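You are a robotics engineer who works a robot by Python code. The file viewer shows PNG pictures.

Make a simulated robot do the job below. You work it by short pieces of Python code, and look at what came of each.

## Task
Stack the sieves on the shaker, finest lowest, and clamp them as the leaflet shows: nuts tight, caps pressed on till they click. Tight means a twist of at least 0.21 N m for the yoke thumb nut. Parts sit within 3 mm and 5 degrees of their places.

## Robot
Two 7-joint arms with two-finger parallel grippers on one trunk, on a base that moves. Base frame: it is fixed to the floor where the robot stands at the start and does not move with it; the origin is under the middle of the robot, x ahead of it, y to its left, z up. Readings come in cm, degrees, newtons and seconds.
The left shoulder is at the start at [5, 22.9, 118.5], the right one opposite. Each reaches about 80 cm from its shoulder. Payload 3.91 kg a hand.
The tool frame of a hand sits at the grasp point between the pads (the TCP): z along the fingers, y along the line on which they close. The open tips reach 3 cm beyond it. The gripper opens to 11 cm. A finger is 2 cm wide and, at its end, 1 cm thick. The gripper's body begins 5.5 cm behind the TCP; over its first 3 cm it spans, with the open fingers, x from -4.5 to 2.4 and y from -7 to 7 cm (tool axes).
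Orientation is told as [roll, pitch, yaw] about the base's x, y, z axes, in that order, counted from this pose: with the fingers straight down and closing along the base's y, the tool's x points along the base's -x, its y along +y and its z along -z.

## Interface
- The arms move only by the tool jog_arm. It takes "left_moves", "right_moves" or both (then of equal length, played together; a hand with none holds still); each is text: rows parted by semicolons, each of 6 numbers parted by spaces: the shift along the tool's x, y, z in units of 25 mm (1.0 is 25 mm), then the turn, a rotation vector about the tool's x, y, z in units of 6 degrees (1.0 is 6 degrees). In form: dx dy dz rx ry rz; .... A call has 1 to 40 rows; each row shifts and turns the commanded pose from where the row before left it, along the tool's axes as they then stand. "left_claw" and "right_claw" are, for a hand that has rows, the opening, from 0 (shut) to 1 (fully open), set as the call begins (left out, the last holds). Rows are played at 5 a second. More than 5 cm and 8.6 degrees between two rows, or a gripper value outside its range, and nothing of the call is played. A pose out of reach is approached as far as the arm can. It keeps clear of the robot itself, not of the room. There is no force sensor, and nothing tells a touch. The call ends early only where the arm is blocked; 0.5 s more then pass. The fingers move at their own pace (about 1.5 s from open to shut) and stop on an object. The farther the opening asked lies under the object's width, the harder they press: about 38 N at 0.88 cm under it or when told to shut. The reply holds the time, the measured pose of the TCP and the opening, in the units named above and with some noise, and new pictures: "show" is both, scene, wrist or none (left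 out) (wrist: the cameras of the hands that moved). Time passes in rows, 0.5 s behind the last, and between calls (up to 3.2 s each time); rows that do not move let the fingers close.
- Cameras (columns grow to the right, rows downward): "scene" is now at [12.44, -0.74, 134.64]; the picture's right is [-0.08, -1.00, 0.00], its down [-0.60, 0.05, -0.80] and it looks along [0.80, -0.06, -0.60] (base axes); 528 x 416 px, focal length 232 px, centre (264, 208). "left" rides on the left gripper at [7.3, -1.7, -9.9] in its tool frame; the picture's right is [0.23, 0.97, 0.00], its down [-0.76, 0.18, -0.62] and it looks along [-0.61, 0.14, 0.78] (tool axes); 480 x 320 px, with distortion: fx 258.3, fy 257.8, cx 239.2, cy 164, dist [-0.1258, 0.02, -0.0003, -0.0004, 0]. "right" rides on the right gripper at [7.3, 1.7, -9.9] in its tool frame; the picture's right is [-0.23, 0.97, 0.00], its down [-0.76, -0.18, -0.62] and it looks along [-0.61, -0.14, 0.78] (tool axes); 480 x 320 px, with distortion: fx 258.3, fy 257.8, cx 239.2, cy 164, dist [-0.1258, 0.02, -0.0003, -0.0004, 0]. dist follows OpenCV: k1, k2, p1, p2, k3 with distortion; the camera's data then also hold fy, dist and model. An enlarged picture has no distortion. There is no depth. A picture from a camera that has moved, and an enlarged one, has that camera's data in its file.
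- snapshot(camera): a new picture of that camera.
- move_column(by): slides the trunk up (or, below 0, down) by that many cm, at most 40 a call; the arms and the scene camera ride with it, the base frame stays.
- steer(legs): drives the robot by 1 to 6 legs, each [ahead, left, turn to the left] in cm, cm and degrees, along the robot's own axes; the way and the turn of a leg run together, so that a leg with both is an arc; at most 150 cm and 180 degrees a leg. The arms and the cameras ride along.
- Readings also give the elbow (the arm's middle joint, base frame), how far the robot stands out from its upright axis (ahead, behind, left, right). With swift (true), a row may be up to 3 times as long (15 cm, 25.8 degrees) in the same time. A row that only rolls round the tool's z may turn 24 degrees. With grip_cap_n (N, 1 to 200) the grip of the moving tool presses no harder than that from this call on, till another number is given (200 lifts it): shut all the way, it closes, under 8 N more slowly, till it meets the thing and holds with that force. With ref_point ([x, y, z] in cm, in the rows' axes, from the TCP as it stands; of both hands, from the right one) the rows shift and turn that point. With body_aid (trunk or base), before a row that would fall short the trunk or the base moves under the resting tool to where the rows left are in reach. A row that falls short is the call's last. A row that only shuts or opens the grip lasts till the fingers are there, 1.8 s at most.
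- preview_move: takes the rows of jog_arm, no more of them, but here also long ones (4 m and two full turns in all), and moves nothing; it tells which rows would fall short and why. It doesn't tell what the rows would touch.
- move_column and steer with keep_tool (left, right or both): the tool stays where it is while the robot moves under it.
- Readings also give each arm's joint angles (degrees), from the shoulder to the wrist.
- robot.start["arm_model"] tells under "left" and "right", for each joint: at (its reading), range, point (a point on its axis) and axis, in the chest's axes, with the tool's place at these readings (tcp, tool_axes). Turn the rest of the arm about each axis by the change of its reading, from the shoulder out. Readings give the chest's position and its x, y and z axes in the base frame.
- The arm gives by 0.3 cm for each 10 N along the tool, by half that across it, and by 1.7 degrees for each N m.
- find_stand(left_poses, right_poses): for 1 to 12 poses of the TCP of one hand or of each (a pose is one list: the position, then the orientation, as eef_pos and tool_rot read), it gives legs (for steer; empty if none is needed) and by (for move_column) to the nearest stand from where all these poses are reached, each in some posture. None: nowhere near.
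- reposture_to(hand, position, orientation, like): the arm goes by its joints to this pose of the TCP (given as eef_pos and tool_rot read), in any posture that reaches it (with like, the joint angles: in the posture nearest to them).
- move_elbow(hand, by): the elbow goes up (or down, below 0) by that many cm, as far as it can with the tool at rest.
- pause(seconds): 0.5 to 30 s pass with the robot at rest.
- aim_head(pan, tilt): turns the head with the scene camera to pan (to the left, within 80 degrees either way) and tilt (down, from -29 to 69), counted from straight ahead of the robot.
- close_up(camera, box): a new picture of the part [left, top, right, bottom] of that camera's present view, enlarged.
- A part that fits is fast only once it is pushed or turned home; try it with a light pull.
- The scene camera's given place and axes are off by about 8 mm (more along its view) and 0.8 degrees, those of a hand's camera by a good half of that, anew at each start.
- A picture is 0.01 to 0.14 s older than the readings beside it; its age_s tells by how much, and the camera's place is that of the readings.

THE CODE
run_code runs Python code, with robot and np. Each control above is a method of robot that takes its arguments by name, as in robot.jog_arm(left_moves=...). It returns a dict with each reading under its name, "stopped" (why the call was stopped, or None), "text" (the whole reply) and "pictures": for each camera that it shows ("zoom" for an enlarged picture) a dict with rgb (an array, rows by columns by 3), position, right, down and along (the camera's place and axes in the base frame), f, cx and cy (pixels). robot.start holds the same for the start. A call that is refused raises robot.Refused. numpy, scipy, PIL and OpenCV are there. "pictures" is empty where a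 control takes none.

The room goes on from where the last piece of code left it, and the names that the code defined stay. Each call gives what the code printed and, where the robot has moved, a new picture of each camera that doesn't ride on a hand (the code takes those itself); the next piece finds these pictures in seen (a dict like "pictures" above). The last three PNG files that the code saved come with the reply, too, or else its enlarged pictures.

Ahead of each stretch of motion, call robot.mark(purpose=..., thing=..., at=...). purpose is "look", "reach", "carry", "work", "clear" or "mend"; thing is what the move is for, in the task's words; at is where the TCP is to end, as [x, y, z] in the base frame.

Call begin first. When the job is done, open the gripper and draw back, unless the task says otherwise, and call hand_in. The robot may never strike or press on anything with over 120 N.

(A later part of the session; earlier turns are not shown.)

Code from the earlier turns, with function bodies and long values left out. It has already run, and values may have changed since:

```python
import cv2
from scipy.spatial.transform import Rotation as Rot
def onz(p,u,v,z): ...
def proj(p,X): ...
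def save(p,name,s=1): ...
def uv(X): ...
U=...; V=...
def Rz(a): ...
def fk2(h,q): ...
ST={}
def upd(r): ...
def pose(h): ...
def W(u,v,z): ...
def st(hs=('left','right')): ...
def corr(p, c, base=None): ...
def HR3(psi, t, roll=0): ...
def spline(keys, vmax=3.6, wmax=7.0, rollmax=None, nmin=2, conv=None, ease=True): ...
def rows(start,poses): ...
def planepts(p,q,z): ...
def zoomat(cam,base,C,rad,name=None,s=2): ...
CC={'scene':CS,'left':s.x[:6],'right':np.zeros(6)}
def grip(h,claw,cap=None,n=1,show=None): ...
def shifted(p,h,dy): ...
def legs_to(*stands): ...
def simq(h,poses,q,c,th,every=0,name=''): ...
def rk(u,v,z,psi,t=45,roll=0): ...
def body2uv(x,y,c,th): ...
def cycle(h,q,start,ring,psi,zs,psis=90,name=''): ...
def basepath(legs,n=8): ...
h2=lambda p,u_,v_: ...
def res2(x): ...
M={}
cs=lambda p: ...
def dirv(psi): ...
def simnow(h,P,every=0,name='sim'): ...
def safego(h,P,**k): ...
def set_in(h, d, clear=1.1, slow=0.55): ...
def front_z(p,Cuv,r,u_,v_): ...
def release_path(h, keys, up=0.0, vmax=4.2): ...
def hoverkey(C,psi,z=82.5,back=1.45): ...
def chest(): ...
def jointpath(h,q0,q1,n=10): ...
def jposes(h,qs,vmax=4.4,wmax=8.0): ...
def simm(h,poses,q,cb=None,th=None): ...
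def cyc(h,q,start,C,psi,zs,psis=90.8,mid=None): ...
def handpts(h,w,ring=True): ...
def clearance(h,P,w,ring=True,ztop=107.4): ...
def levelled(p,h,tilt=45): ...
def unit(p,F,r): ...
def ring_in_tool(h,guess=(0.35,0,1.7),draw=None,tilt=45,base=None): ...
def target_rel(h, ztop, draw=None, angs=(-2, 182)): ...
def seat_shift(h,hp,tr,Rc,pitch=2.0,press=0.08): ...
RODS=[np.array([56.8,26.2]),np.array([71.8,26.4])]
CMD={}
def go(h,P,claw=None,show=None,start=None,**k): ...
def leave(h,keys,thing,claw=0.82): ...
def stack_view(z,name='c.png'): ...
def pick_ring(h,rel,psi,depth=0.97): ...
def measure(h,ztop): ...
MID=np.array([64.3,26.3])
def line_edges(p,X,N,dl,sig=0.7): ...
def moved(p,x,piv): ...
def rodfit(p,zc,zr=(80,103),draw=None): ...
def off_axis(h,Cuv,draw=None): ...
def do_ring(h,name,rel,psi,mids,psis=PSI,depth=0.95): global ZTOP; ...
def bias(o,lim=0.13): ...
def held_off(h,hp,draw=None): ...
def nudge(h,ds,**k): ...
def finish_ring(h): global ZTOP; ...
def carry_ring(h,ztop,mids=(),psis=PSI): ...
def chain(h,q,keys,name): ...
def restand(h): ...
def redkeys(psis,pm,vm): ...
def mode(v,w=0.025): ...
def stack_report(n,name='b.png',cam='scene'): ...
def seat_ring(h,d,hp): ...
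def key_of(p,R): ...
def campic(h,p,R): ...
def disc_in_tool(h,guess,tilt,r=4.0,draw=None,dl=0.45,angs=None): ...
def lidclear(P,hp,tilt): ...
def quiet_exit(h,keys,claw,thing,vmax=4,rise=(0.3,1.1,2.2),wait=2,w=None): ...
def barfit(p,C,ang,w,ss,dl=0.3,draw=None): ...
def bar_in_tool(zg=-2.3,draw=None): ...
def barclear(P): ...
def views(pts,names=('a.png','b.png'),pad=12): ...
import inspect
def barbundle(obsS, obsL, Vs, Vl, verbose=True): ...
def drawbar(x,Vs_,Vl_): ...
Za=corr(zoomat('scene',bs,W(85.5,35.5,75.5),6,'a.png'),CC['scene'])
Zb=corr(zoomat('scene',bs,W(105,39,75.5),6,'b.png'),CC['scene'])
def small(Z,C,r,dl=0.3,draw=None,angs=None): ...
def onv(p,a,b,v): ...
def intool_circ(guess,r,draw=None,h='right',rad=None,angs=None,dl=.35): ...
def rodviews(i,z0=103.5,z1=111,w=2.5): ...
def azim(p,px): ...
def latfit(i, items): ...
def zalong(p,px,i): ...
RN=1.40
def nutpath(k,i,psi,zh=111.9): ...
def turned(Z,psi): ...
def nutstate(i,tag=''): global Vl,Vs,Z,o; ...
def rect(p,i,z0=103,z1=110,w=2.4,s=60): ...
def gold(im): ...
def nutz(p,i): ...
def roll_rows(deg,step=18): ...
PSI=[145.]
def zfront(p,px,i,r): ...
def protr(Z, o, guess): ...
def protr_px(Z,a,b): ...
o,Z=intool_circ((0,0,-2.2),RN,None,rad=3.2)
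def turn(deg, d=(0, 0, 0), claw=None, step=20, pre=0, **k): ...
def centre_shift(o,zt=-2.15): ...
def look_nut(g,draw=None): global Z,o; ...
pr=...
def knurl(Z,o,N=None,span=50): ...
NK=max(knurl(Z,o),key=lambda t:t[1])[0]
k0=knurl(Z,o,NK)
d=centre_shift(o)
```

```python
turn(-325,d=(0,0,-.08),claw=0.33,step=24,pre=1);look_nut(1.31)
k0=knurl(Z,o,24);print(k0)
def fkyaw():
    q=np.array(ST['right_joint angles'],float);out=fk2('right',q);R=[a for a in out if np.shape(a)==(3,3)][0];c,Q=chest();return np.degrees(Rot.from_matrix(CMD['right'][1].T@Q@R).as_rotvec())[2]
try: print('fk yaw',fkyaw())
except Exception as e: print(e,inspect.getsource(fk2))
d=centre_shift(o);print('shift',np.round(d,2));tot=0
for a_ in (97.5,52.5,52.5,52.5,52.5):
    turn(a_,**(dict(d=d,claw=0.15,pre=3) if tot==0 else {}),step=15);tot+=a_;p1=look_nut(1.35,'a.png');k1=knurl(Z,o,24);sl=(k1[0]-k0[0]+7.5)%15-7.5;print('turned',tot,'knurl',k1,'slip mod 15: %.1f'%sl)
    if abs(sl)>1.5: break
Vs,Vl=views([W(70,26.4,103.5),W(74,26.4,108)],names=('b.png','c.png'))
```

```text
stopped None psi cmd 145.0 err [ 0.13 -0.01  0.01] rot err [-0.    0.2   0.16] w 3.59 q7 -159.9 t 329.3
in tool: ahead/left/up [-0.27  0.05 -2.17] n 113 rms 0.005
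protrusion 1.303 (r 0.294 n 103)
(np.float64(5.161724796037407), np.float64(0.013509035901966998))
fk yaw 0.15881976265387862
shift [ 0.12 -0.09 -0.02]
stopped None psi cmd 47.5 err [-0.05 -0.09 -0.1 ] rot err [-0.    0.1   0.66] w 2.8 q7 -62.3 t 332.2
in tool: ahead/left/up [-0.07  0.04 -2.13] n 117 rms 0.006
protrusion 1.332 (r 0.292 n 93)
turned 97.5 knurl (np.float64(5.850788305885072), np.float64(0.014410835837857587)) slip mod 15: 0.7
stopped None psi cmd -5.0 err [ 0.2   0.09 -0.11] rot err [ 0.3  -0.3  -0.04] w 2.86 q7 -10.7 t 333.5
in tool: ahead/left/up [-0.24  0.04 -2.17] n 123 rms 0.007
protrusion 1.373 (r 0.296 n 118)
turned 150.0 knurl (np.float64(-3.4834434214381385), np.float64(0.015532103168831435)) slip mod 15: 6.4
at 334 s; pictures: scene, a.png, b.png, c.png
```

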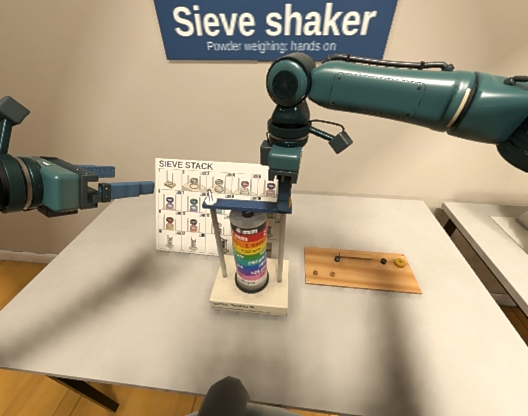

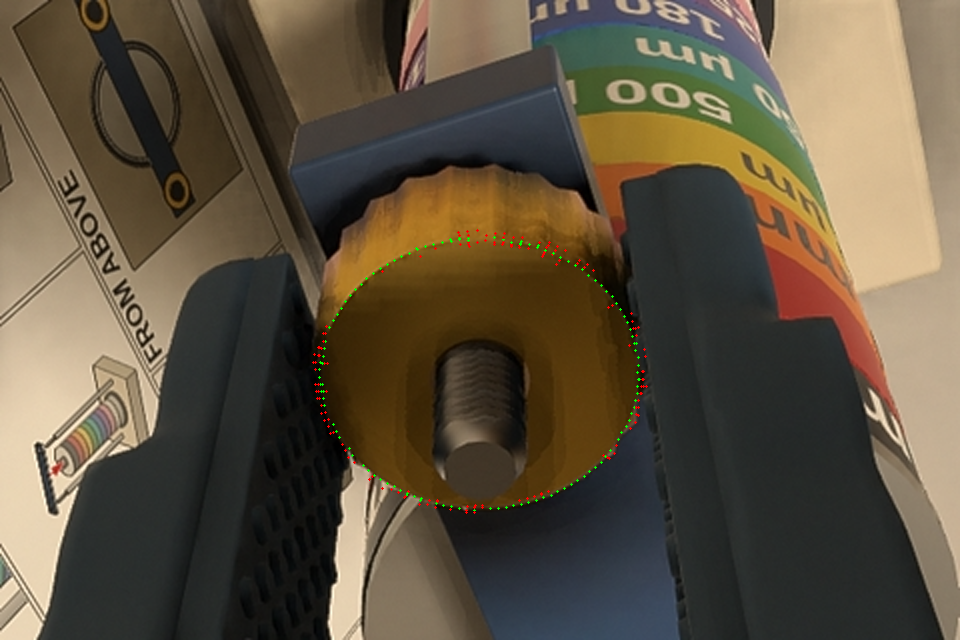

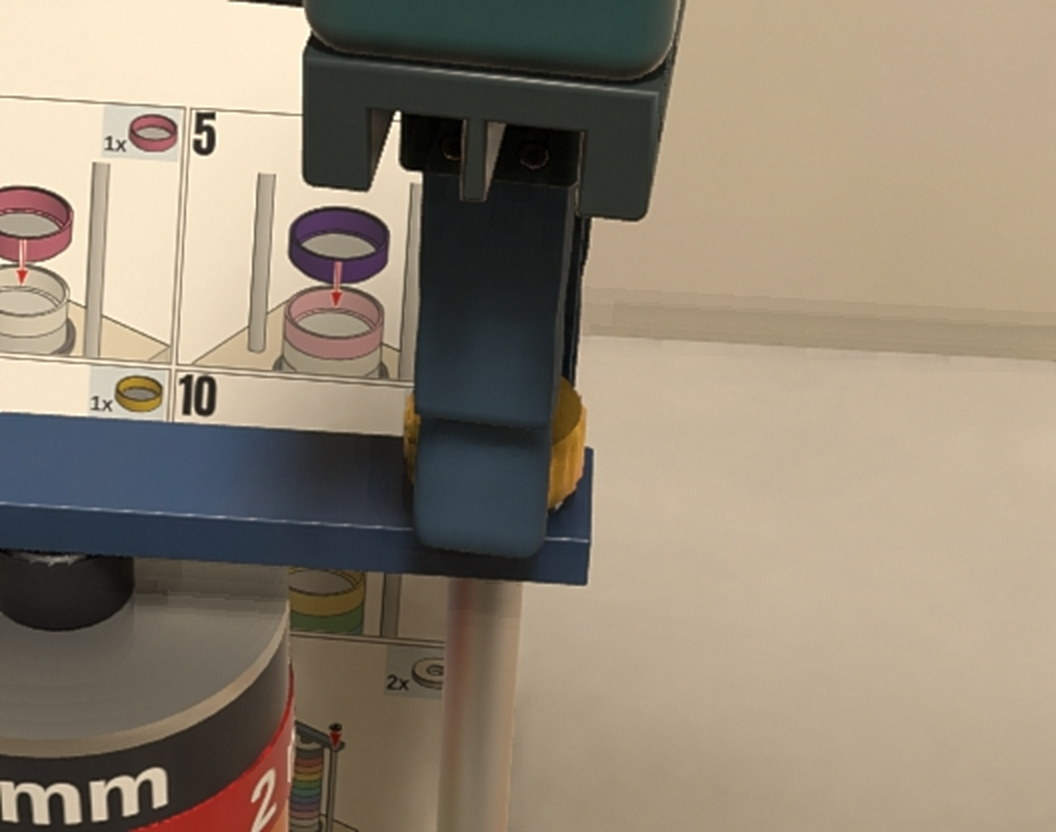

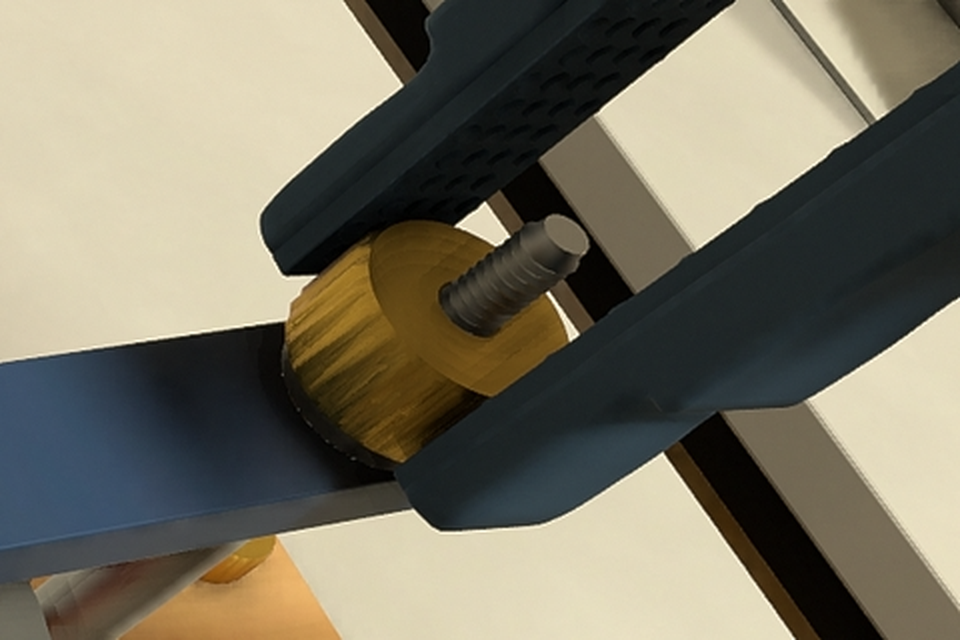

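```python
def frames(n=3):
    ps=[robot.snapshot(camera='right')['pictures']['right'] for _ in range(n)];p=corr(ps[0],CC['right']);p['rgb']=np.mean([a['rgb'] for a in ps],0).astype(np.uint8);return p
kA=knurl(Z,o,24)
turn(22.5,step=8);look_nut(1.37,'a.png');kB=knurl(Z,o,24);print(kA,kB,'slip mod 15',(kB[0]-kA[0])%15,'fk',fkyaw())
FA=frames();qA=np.array(ST['right_joint angles']);ZA=Z
save(FA,'b.png',2)
```

```text
stopped None psi cmd -27.5 err [ 0.26 -0.09 -0.08] rot err [0.   0.   0.26] w 2.86 q7 11.8 t 335.3
in tool: ahead/left/up [-0.31  0.04 -2.15] n 126 rms 0.006
protrusion 1.355 (r 0.298 n 120)
(np.float64(-3.4834434214381385), np.float64(0.015532103168831435)) (np.float64(4.575318091337551), np.float64(0.013824712699925133)) slip mod 15 8.058761512775689 fk 0.30483681301450855
at 335 s; pictures: scene, a.png, b.png
```

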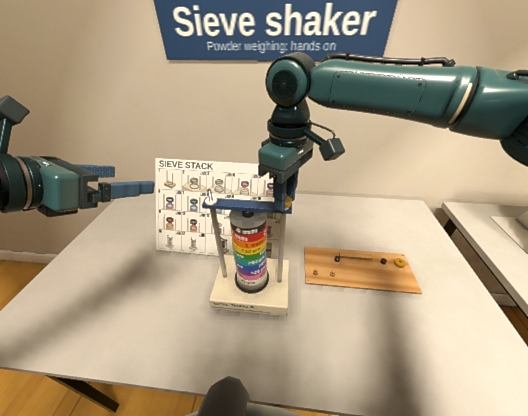

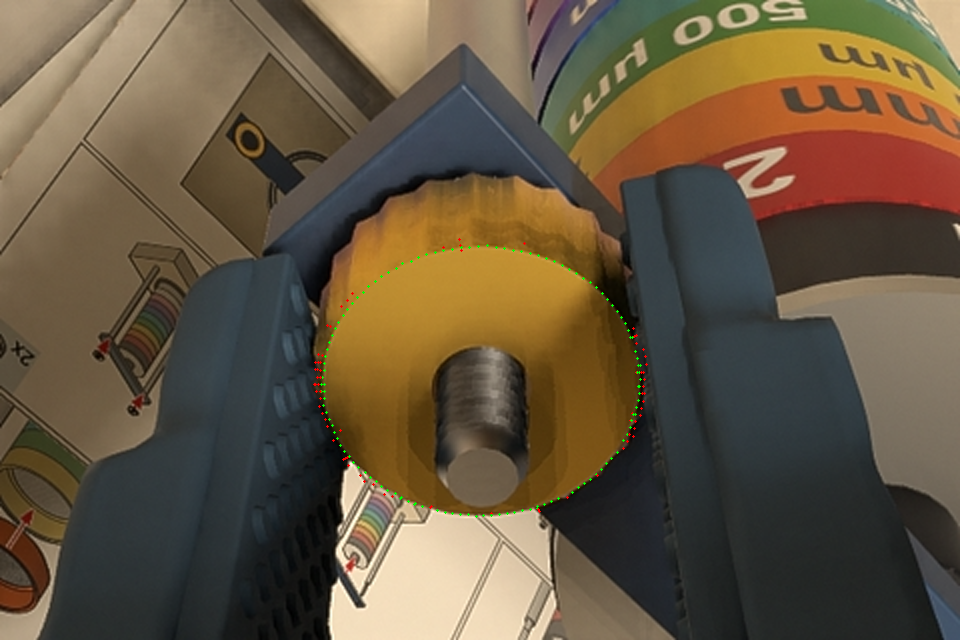

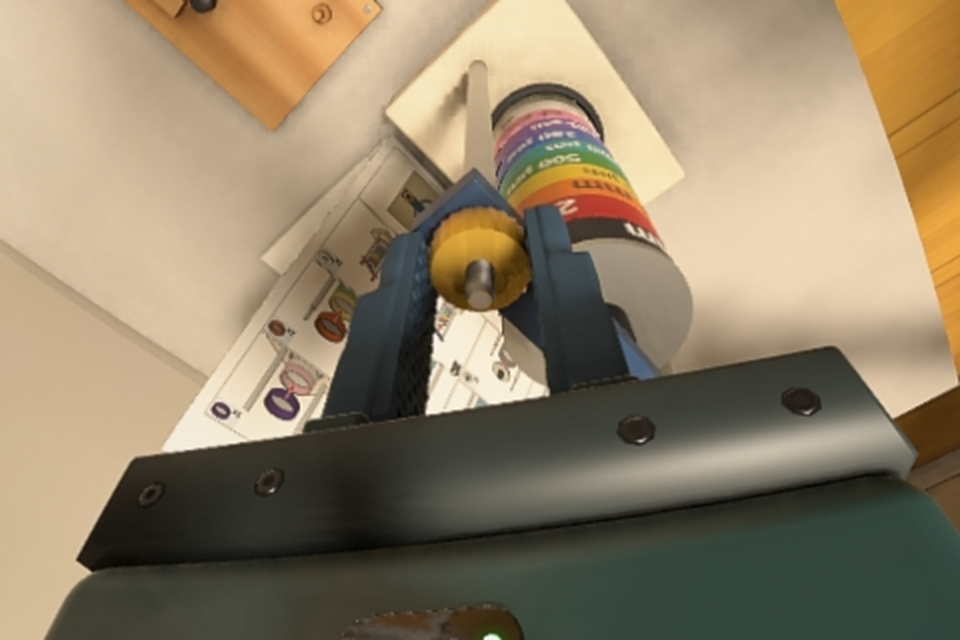

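```python
turn(22.5,claw=0.1,pre=2,step=6,grip_cap_n=200);look_nut(1.37,'a.png');kC=knurl(Z,o,24);print(kB,kC,'slip mod 15',(kC[0]-kB[0])%15,'fk',fkyaw())
FB=frames();qB=np.array(ST['right_joint angles']);ZB=Z
save(FB,'b.png',2)
```

```text
stopped None psi cmd -50.0 err [ 0.13  0.01 -0.02] rot err [ 0.2  -0.2  -0.94] w 2.85 q7 33.1 t 337.3
in tool: ahead/left/up [-0.19  0.04 -2.22] n 108 rms 0.006
protrusion 1.371 (r 0.298 n 107)
(np.float64(4.575318091337551), np.float64(0.013824712699925133)) (np.float64(1.5813233882812519), np.float64(0.017876585625157034)) slip mod 15 12.006005296943702 fk -0.8509548015887628
at 337 s; pictures: scene, a.png, b.png
```

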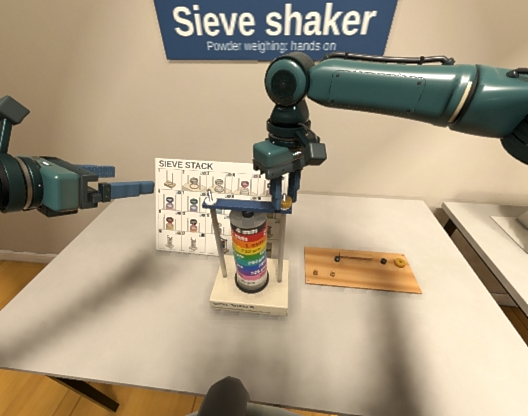

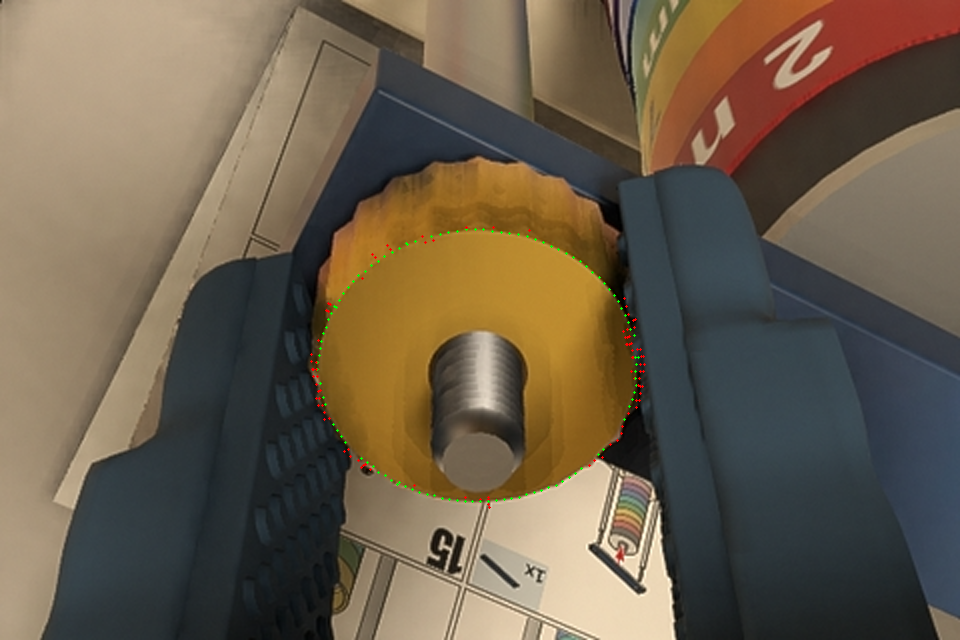

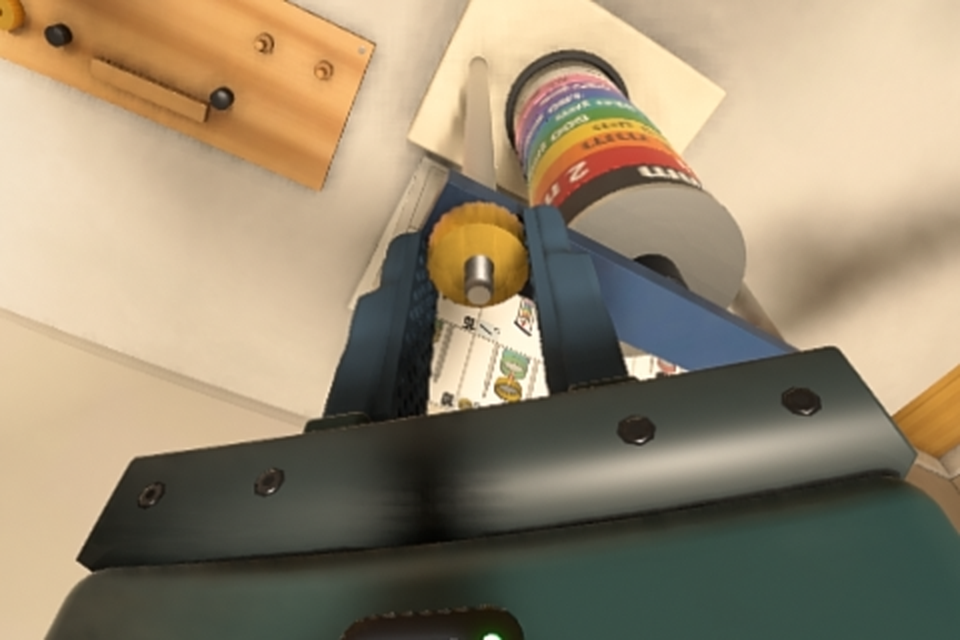

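```python
robot.mark(purpose='clear',thing='thumb nut',at=list(CMD['right'][0]+[0,0,3.5]))
grip('right',0.4);look_nut(1.37);kD=knurl(Z,o,24);FC=frames();print('knurl',kC,kD,'fk',fkyaw(),np.array(ST['right_joint angles'])-qB)
def springback(FB,FC):
    g0,g1=[cv2.cvtColor(p['rgb'],cv2.COLOR_RGB2GRAY) for p in(FB,FC)]
    def edge_dir(p,sg):
        c=W(*MID,104.38);d=U*np.cos(np.radians(.75))+V*np.sin(np.radians(.75));N=np.array([-d[1],d[0],0]);q=line_edges(p,c+sg*1.27*N+np.linspace(-5,4.5,120)[:,None]*d,N,.35)
        X=planepts(p,q,104.38);a,b=(X-c)@d,(X-c)@N;best=None;rg=np.random.default_rng(0)
        for _ in range(400):
            i,j=rg.choice(len(a),2,replace=False)
            if abs(a[i]-a[j])<2: continue
            k_=(b[j]-b[i])/(a[j]-a[i]);m=abs(b-b[i]-k_*(a-a[i]))<.02
            if abs(k_)<.04 and (best is None or m.sum()>best.sum()): best=m
        return np.degrees(np.polyfit(a[best],b[best],1)[0]),int(best.sum())
    P1=dict(FB,rgb=FC['rgb'])
    for sg in(-1,1):
        a,b=edge_dir(FB,sg),edge_dir(P1,sg);print('yoke edge',sg,a,b,'spring-back %.2f deg -> %.2f N m'%(b[0]-a[0],(b[0]-a[0])/1.7))
try: springback(FB,FC)
except Exception as e: print('fail',e)
print('nut2',uv(onz(*h2(Zb,647,399),75.45)),'cap2',uv(onz(*h2(Zb,447,381),75.56)),'nut1',uv(onz(*h2(Za,406,303),75.45)),'cap1',uv(onz(*h2(Za,654,313),75.56)))
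pl,Rl=pose('left');X=handpts('left',9.63,False)@Rl.T+pl;Y=np.array([uv(x_) for x_ in X]);dd=np.linalg.norm(Y[:,:2]-RODS[0],axis=1);j=dd.argmin();print('left hand nearest to the left rod',dd[j],Y[j]);print([(z0,dd[(Y[:,2]>z0)].min().round(1)) for z0 in(112,114,116,118,120)])
st(('left',))
```

```text
width 4.42 t 338.5
in tool: ahead/left/up [-0.28  0.11 -2.28] n 121 rms 0.006
protrusion 1.373 (r 0.298 n 107)
knurl (np.float64(1.5813233882812519), np.float64(0.017876585625157034)) (np.float64(2.951346415051804), np.float64(0.016893640006231503)) fk 0.15237637697306713 [0.1 0.  0.  0.1 0.  0.  1.1]
yoke edge -1 (np.float64(-0.8372238005907693), 89) (np.float64(0.7628253834798243), 70) spring-back 1.60 deg -> 0.94 N m
yoke edge 1 (np.float64(0.5480115208684591), 34) (np.float64(0.985982053471649), 25) spring-back 0.44 deg -> 0.26 N m
nut2 [108.28  39.55  75.45] cap2 [103.28  39.47  75.56] nut1 [82.71 38.46 75.45] cap1 [89.1  38.76 75.56]
left hand nearest to the left rod 8.995970728946043 [ 50.49  19.79 112.91]
[(112, np.float64(9.0)), (114, np.float64(11.4)), (116, np.float64(15.6)), (118, np.float64(17.7)), (120, np.float64(17.7))]
left uvz [ 43.91  19.18 113.31] psi 66.9 tilt 64.2 w 9.63 q [72.2, 76.4, -61.9, 129.9, 68.5, -40.7, -152.2] elb [ 19. -20. 116.]
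base [ 73.7  -22.89 117.77] th 101.9 t 338.5
at 339 s; pictures: scene, 877_zoom.png
```

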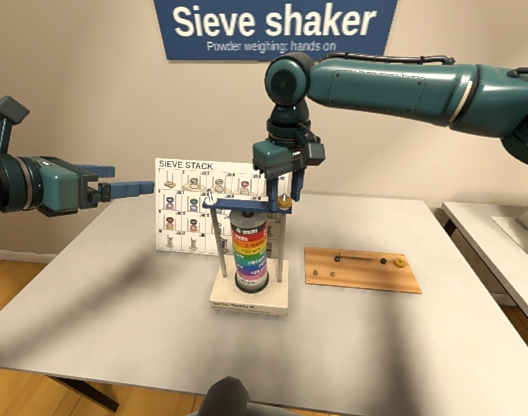

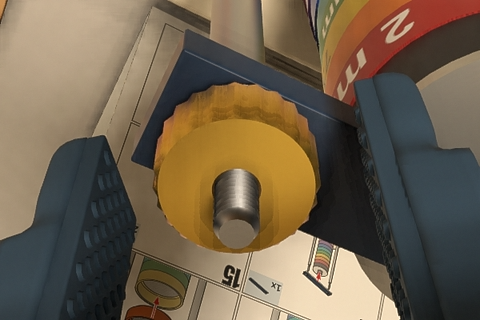

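```python
p,R=CMD['right'];k=key_of(p,R);print(np.round(k,2))
N2=(108.2,39.4)
P=[(p+[0,0,z],R) for z in(.5,1.8,3.3)]
P+=spline([rk(k[0],k[1],k[2]+3.3,-50,0),rk(76,27.7,112.6,-42,0),rk(92,33.5,107,-10,0),rk(105.5,38.5,92,28,0),rk(108.1,39.35,84,43,0),rk(*N2,80.8,45,0)],vmax=4,wmax=8)
P+=[(W(*N2,z),HR3(45,0)) for z in(79.7,78.9,78.4)]
print(len(P),clearance('right',P,4.4,ring=False));simnow('right',P)
kl=key_of(*CMD['left']);print(np.round(kl,1))
PL=spline([kl,[kl[0]-6,kl[1]-3.3,kl[2],kl[3],kl[4],kl[5]]],vmax=1.2);PL+=[PL[-1]]*(len(P)-len(PL));simnow('left',PL)
print(robot.preview_move(right_moves=rows(pose('right'),P),left_moves=rows(pose('left'),PL))['text'][:300])
```

```text
[ 71.7   26.44 108.12 -50.     0.     0.  ]
22 (np.float64(1.2), 4, array([-1. ,  2.2,  3. ]))
sim n 22 q [  71.   45.  -99.   44.   97.  -65. -125.] margin 17 err 0.02 step 13 elb [111.  12. 110.] lowest 110
[ 44.   19.  105.5  67.   64.   -0. ]
sim n 22 q [  61.   91.  -70.  129.   73.  -19. -167.] margin 5 err 0.02 step 18 elb [ 20. -27. 118.] lowest 114
every row is in reach
at 339 s; pictures: scene
```

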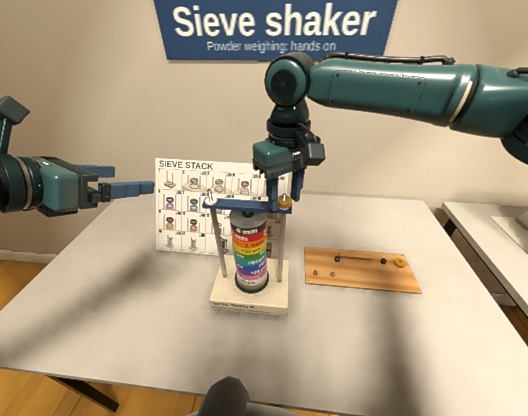

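```python
pl,Rl=pose('left');s_=np.linspace(0,1,10)[1:];s_=3*s_**2-2*s_**3
PL=[(pl+(U*-6.5+V*-.5)*a,Rl) for a in s_];PL+=[PL[-1]]*(len(P)-len(PL));simnow('left',PL)
args=dict(right_moves=rows(CMD['right'],P),left_moves=rows((pl,Rl),PL))
t=robot.preview_move(**args)['text'];print(t[:200]);assert t.startswith('every')
robot.mark(purpose='reach',thing='thumb nut',at=list(W(*N2,77.85)))
r=upd(robot.jog_arm(**args));print(r['stopped']);CMD['right']=P[-1];CMD['left']=PL[-1];PSI[0]=45.;st(('left','right'));print('err',uv(pose('right')[0])-uv(P[-1][0]))
o,Z=intool_circ((-.1,0,-2.7),RN,'c.png',rad=3.2)
br=corr(robot.snapshot(camera='right')['pictures']['right'],CC['right']);save(br,'a.png',2)
bs=corr(robot.snapshot(camera='scene')['pictures']['scene'],CC['scene']);Zq=corr(zoomat('scene',bs,W(64.3,26.3,105),10,'b.png'),CC['scene'])
```

```text
sim n 22 q [ 146.   83. -141.  124.   90.  -27. -172.] margin 0 err 0.19 step 18 elb [ 19. -25. 121.] lowest 116
every row is in reach
None
left uvz [ 37.47  18.6  113.32] psi 67.3 tilt 64.0 w 9.63 q [100.9, 85.5, -93.6, 123.7, 87.9, -31.9, -172.3] elb [ 19. -25. 118.]
right uvz [108.39  39.27  78.61] psi 120.6 tilt 0.4 w 4.42 q [70.8, 45.8, -98.6, 44.3, 97.0, -64.5, -125.0] elb [111.  12. 110.]
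base [ 73.67 -23.05 117.81] th 101.9 t 343.5
err [ 0.19 -0.13  0.21]
in tool: ahead/left/up [-0.35  0.36 -2.73] n 123 rms 0.004
at 343 s; pictures: scene, c.png, a.png, b.png
```

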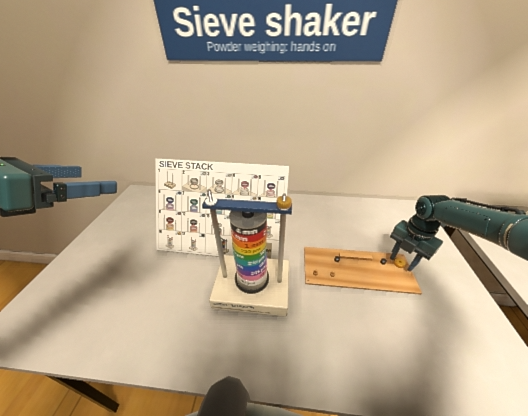

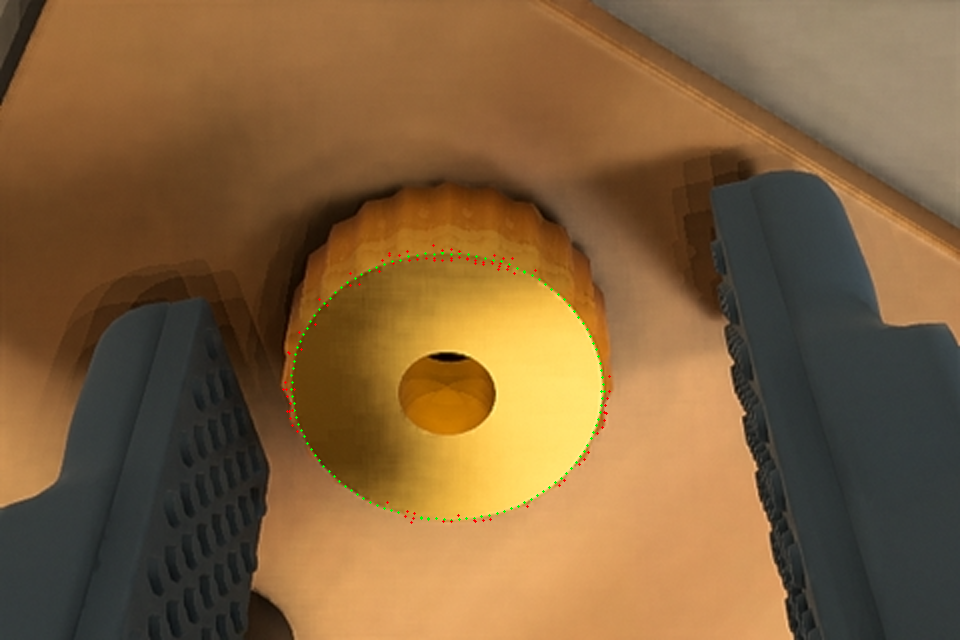

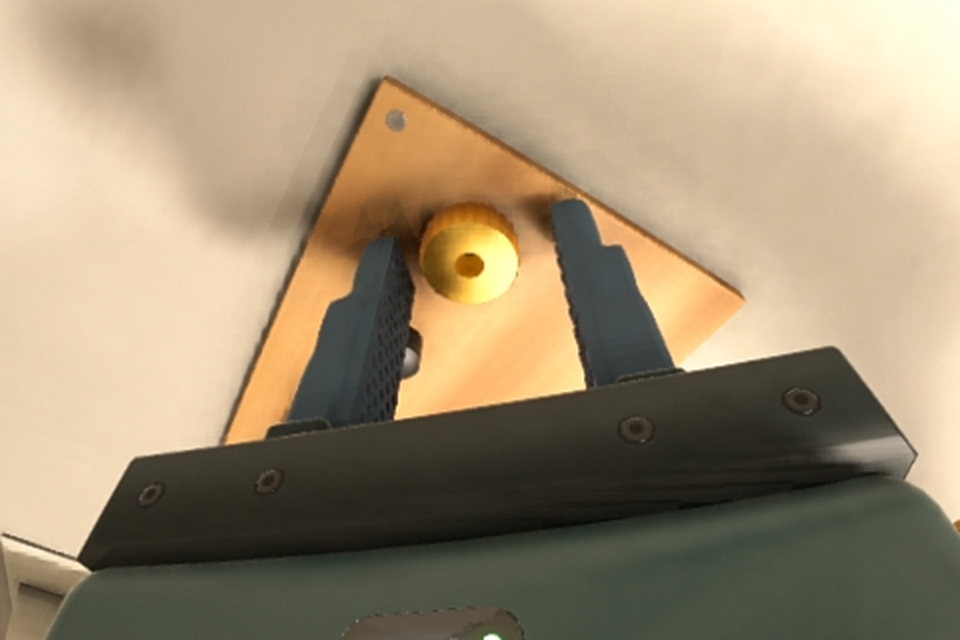

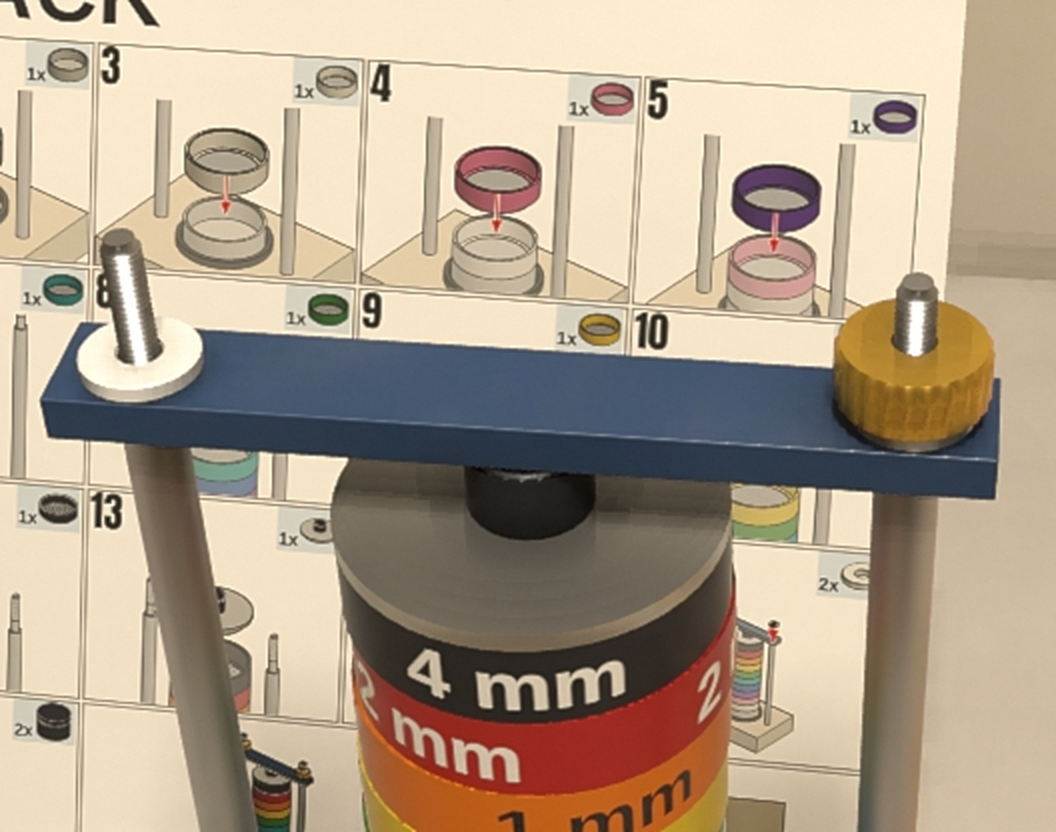

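```python
d=np.array(centre_shift(o,-2.22));print(d)
nudge('right',[d*[.7,.7,.4],d*[1,1,.8],d])
grip('right',0.17)
o,Z=intool_circ((-.1,0,-2.2),RN,None,rad=3.2);assert 2.7<ST['right_width']<3.05
M['cmd_nut2']=uv(CMD['right'][0])
p,R=CMD['right'];k=key_of(p,R)
P=[(p+[0,0,z],R) for z in(.15,.6,1.5)]
P+=spline([rk(k[0],k[1],k[2]+1.5,45,0),rk(105.5,38.5,90,55,0),rk(92,33.5,107,85,0),rk(74,28.6,114,116,0),rk(60,26.6,113.6,135,0),rk(56.5,26.2,111.6,140,0)],vmax=4,wmax=8)
print(len(P),clearance('right',P,3,ring=False))
P2=P+[(P[-1][0]-[0,0,3.5],P[-1][1])]
simnow('right',P2+[(P2[-1][0],HR3(a,0)) for a in np.linspace(140,-185,30)[1:]])
robot.mark(purpose='carry',thing='thumb nut',at=list(W(56.5,26.2,108.5)))
safego('right',P,start=CMD['right']);PSI[0]=140.
nutstate(0)
```

```text
[-0.39  0.06 -0.51]
err [ 0.2  -0.07  0.1 ] 0.6 deg
right uvz [108.01  39.39  77.99] psi 120.5 tilt 0.4 w 4.42 q [70.3, 44.9, -98.4, 43.6, 96.9, -64.1, -124.8] elb [111.  12. 110.]
base [ 73.66 -23.05 117.81] th 101.9 t 344.4
width 2.84 t 344.9
in tool: ahead/left/up [-0.09  0.05 -2.25] n 121 rms 0.006
23 (np.float64(1.3), 22, array([-1. ,  1.5,  3. ]))
sim n 53 q [ 112.   -7. -110.   54.  121.  -85.  163.] margin 9 err 0.02 step 11 elb [ 84.  13. 128.] lowest 110
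sim n 23 q [ 104.   -7.  -88.   51.  101.  -99. -160.] margin 12 err 0.01 step 8 elb [ 84.  14. 125.] lowest 110
err [0.37 0.06 0.08] 0.5 deg
right uvz [ 56.87  26.26 111.68] psi 103.2 tilt 0.5 w 2.84 q [104.8, -5.5, -88.6, 52.7, 101.5, -98.5, -159.1] elb [ 84.  14. 126.]
base [ 73.59 -22.9  117.98] th 101.9 t 350.0
in tool: ahead/left/up [-0.08  0.05 -2.24] n 129 rms 0.006
CMD [ 56.5  26.2 111.6 140. ]
at 350 s; pictures: scene, c.png, a.png, b.png
```

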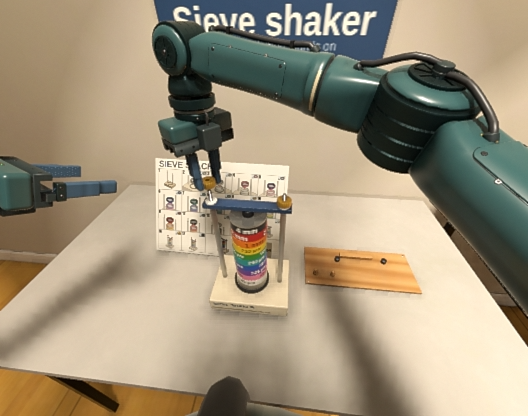

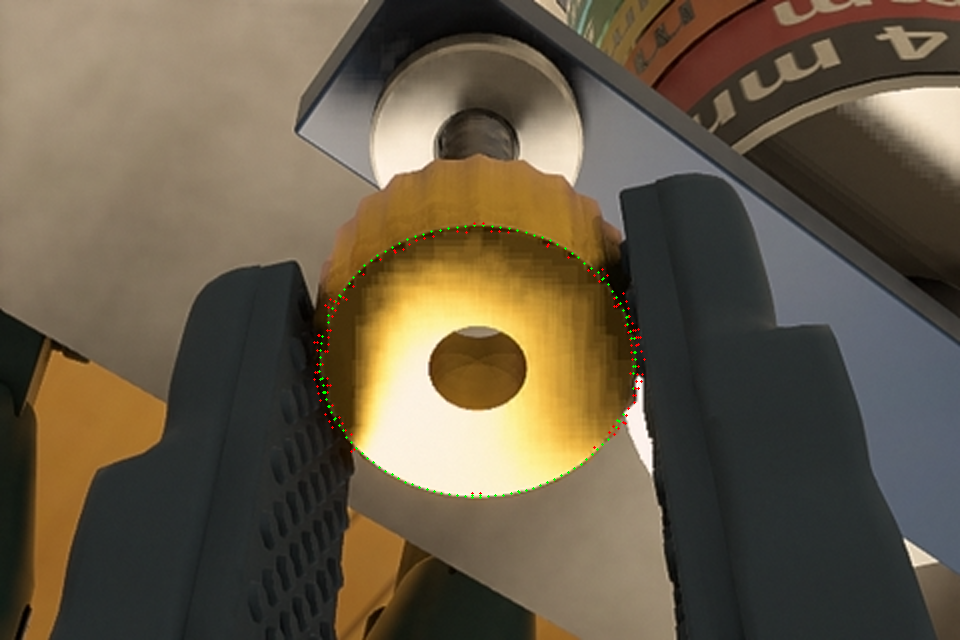

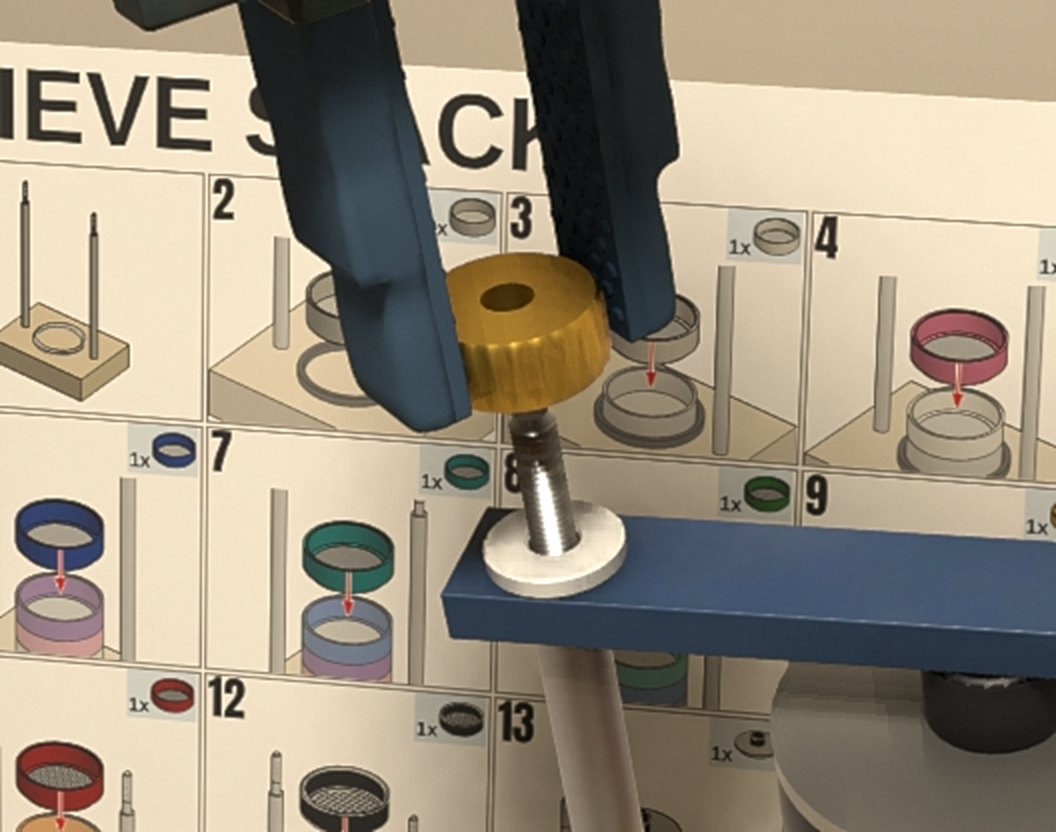

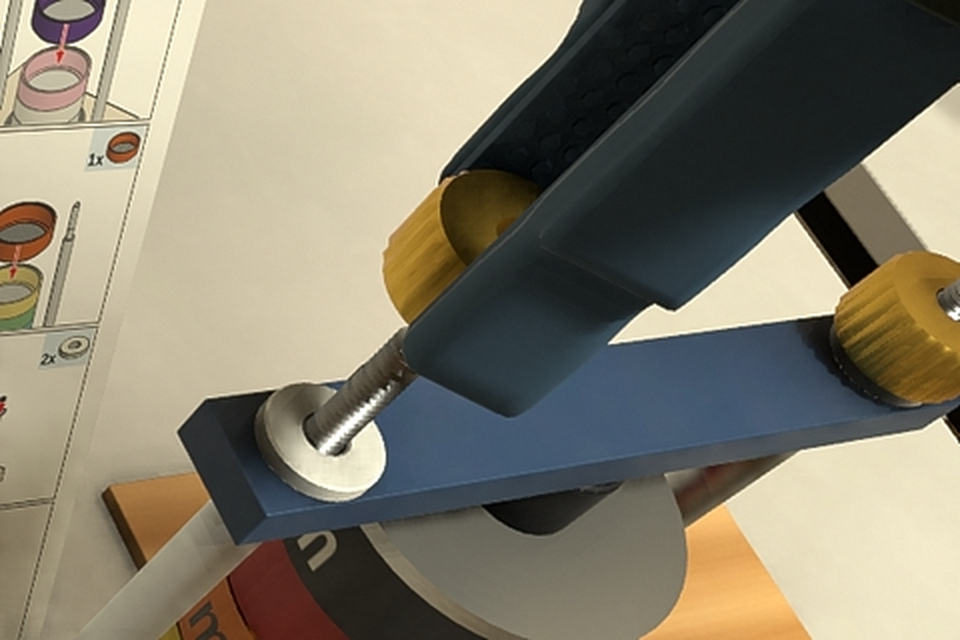

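```python
x=latfit(0,[(turned(Z,140),7.6,[(476,150),(476.5,135)],(478,368),0),(Vs,None,[(532,426),(553,545)],(507.5,297),0),(Vl,None,[(388,362),(328,432)],(412,212),1.48)])
ht=zalong(Vs,(507.5,297),0)-zalong(Vs,(530,412),0);print('nut top over tip',ht)
```

```text
az -53 lateral 0.019 spread [-0.  0.]
az 113 lateral 0.006 spread [-0.01  0.01]
az 28 lateral -0.001 spread [ 0.07 -0.07]
part - rod [0.01 0.  ] res [-0.01 -0.01  0.  ]
nut top over tip 2.2338849209586726
at 350 s; pictures: none, as the robot has not moved
```

```python
nudge('right',[(0,0,z) for z in(-.4,-.75,-1.0,-1.3,-1.8,-2.4,-2.85,-3.1,-3.25)])
p0=look_nut(.84,'a.png');assert .7<p0<.95
robot.mark(purpose='work',thing='thumb nut',at=list(CMD['right'][0]))
k0=knurl(Z,o,24);turn(300);p1=look_nut(p0+.1,'c.png');print('knurl',k0,knurl(Z,o,24))
Vs,Vl=views([W(55,26.2,103.5),W(59,26.2,108)],names=('b.png',None))
```

```text
err [0.26 0.11 0.37] 0.4 deg
right uvz [ 56.76  26.31 108.72] psi 94.9 tilt 0.4 w 2.83 q [101.7, -4.9, -89.5, 54.9, 99.5, -96.2, -157.8] elb [ 85.  15. 124.]
base [ 73.76 -22.92 117.83] th 101.9 t 351.9
in tool: ahead/left/up [-0.1   0.04 -2.22] n 122 rms 0.007
protrusion 0.830 (r 0.299 n 124)
stopped None psi cmd -160.0 err [0.32 0.07 0.24] rot err [ 0.1  -0.1   0.16] w 2.78 q7 138.0 t 355.5
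in tool: ahead/left/up [-0.21  0.05 -2.26] n 122 rms 0.008
protrusion 0.964 (r 0.299 n 120)
knurl (np.float64(3.635775754411966), np.float64(0.007218601678598091)) (np.float64(7.195848452755327), np.float64(0.006560683961900762))
at 355 s; pictures: scene, a.png, c.png, b.png
```

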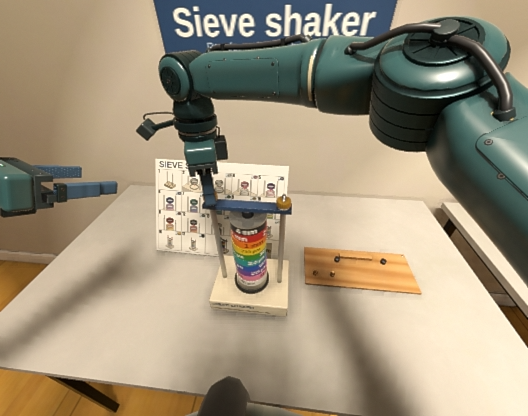

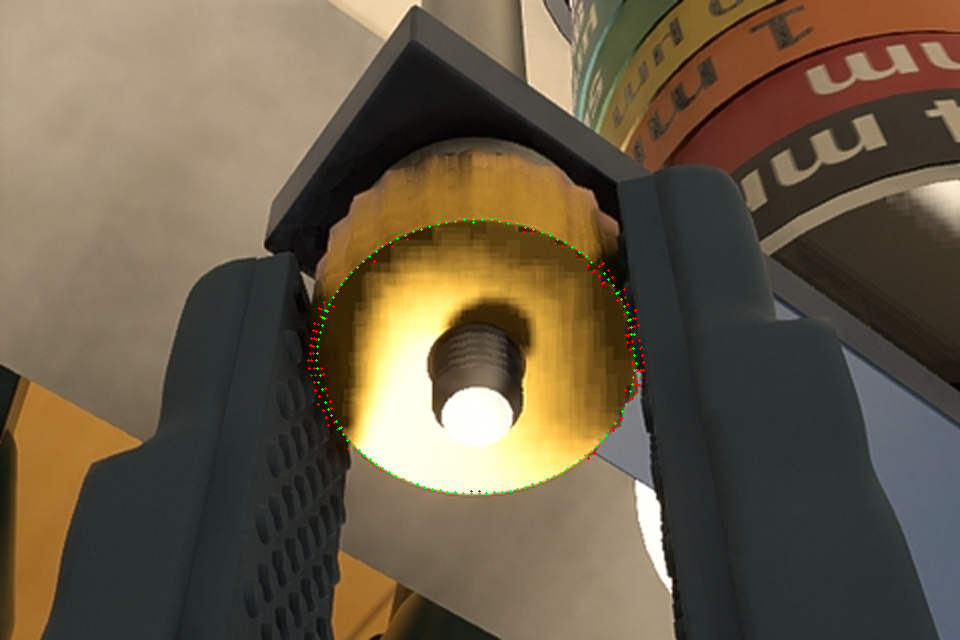

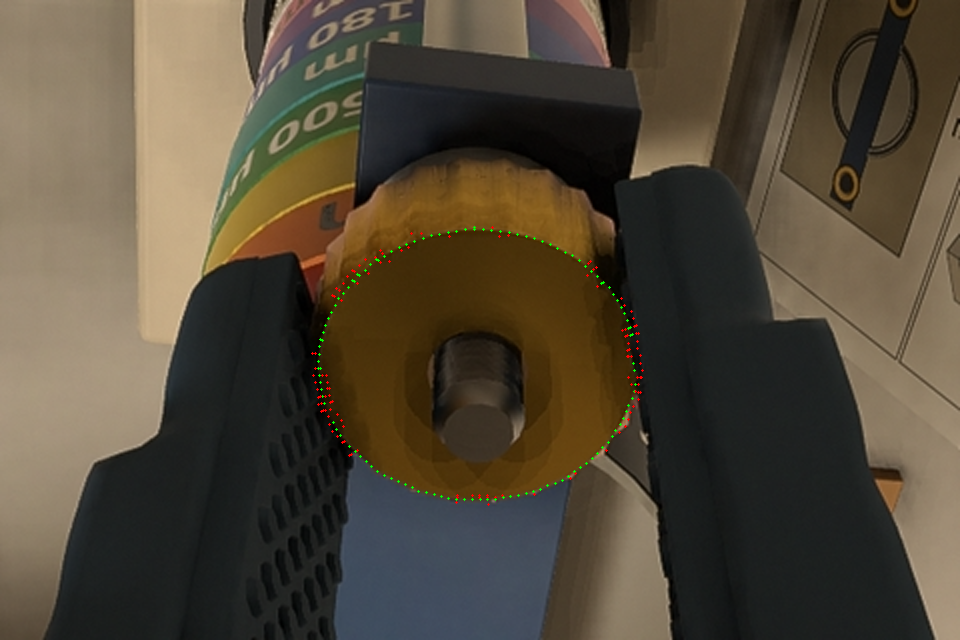

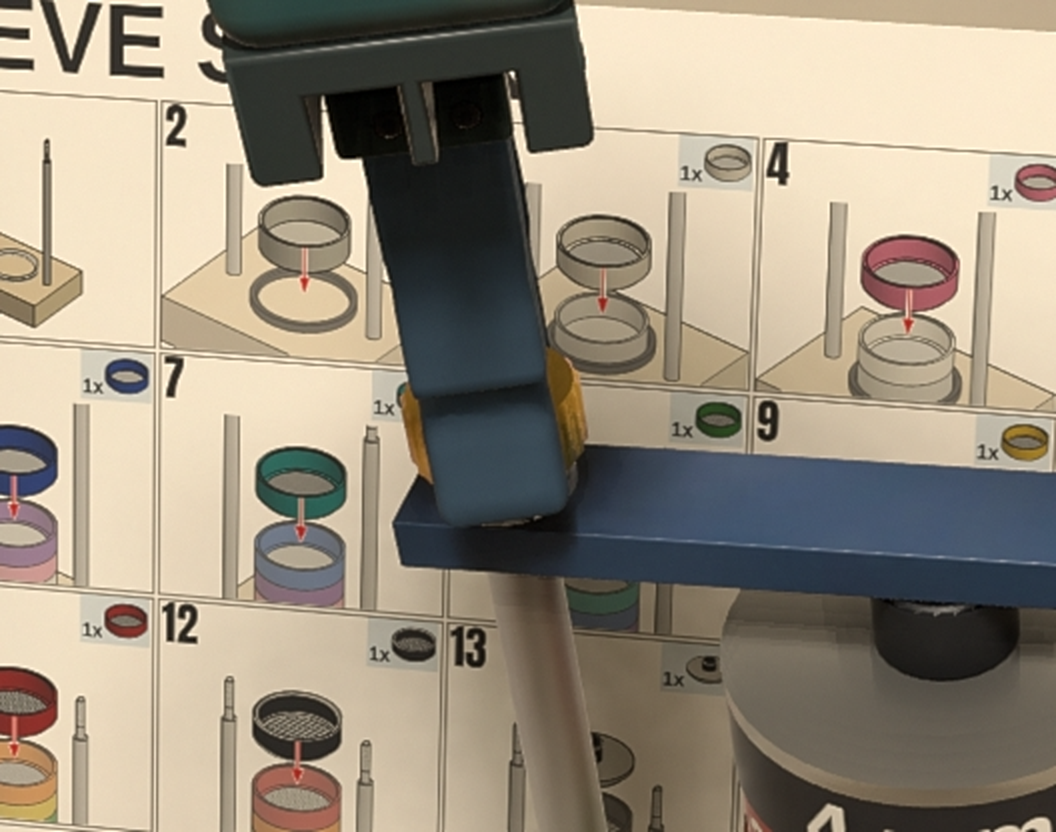

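```python
pr=0.95;dz=0.05
for s_ in range(3):
    turn(-300,d=(0,0,dz),claw=0.33,step=24,pre=1);dz=-.08;look_nut(pr);k0=knurl(Z,o,24)
    d=np.array(centre_shift(o))*[.6,.6,1];print('shift',np.round(d,2));assert abs(d).max()<.35
    turn(300,d=d,claw=0.17,pre=1,step=22);p1=look_nut(pr+.1,'a.png');print('knurl',k0,knurl(Z,o,24))
    if p1<pr+.06: print('less than expected');break
    pr=p1-.01
Vs,Vl=views([W(55,26.2,103.5),W(59,26.2,108)],names=('b.png','c.png'))
```

```text
stopped None psi cmd 140.0 err [ 0.06 -0.07  0.05] rot err [-0.1   0.1  -0.14] w 3.6 q7 -158.1 t 359.3
in tool: ahead/left/up [-0.25 -0.2  -2.1 ] n 121 rms 0.006
protrusion 0.940 (r 0.296 n 121)
shift [0.16 0.06 0.05]
stopped None psi cmd -160.0 err [ 0.04 -0.02 -0.02] rot err [ 0.1  -0.1   0.06] w 2.91 q7 138.2 t 363.5
in tool: ahead/left/up [-0.25  0.05 -2.18] n 122 rms 0.007
protrusion 1.074 (r 0.298 n 118)
knurl (np.float64(-6.7460857097507985), np.float64(0.009225548802440186)) (np.float64(-7.205910267555726), np.float64(0.009269309669459306))
stopped None psi cmd 140.0 err [ 0.21 -0.14 -0.03] rot err [ 0.    0.   -0.04] w 3.61 q7 -158.0 t 367.9
in tool: ahead/left/up [-0.14  0.03 -2.22] n 121 rms 0.005
protrusion 1.043 (r 0.299 n 120)
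shift [ 0.01  0.   -0.07]
stopped None psi cmd -160.0 err [ 0.13 -0.09 -0.08] rot err [-0.1  -0.1  -0.04] w 2.86 q7 138.3 t 372.0
in tool: ahead/left/up [-0.16  0.05 -2.22] n 116 rms 0.007
protrusion 1.178 (r 0.299 n 114)
knurl (np.float64(-7.081135279742015), np.float64(0.01288863937113915)) (np.float64(-7.42875316922427), np.float64(0.014536618026402251))
stopped None psi cmd 140.0 err [ 0.36 -0.06  0.19] rot err [ 0.    0.2  -0.04] w 3.66 q7 -157.8 t 375.8
in tool: ahead/left/up [-0.06  0.12 -2.15] n 116 rms 0.006
protrusion 1.146 (r 0.298 n 121)
shift [-0.06 -0.01 -0.  ]
stopped None psi cmd -160.0 err [ 0.3  -0.02  0.02] rot err [0.   0.   0.36] w 2.8 q7 138.7 t 379.8
in tool: ahead/left/up [-0.09  0.05 -2.19] n 120 rms 0.006
protrusion 1.274 (r 0.298 n 118)
knurl (np.float64(-7.322428456116918), np.float64(0.017073380445984134)) (np.float64(7.484011181354695), np.float64(0.014199963026194437))
at 380 s; pictures: scene, a.png, b.png, c.png
```

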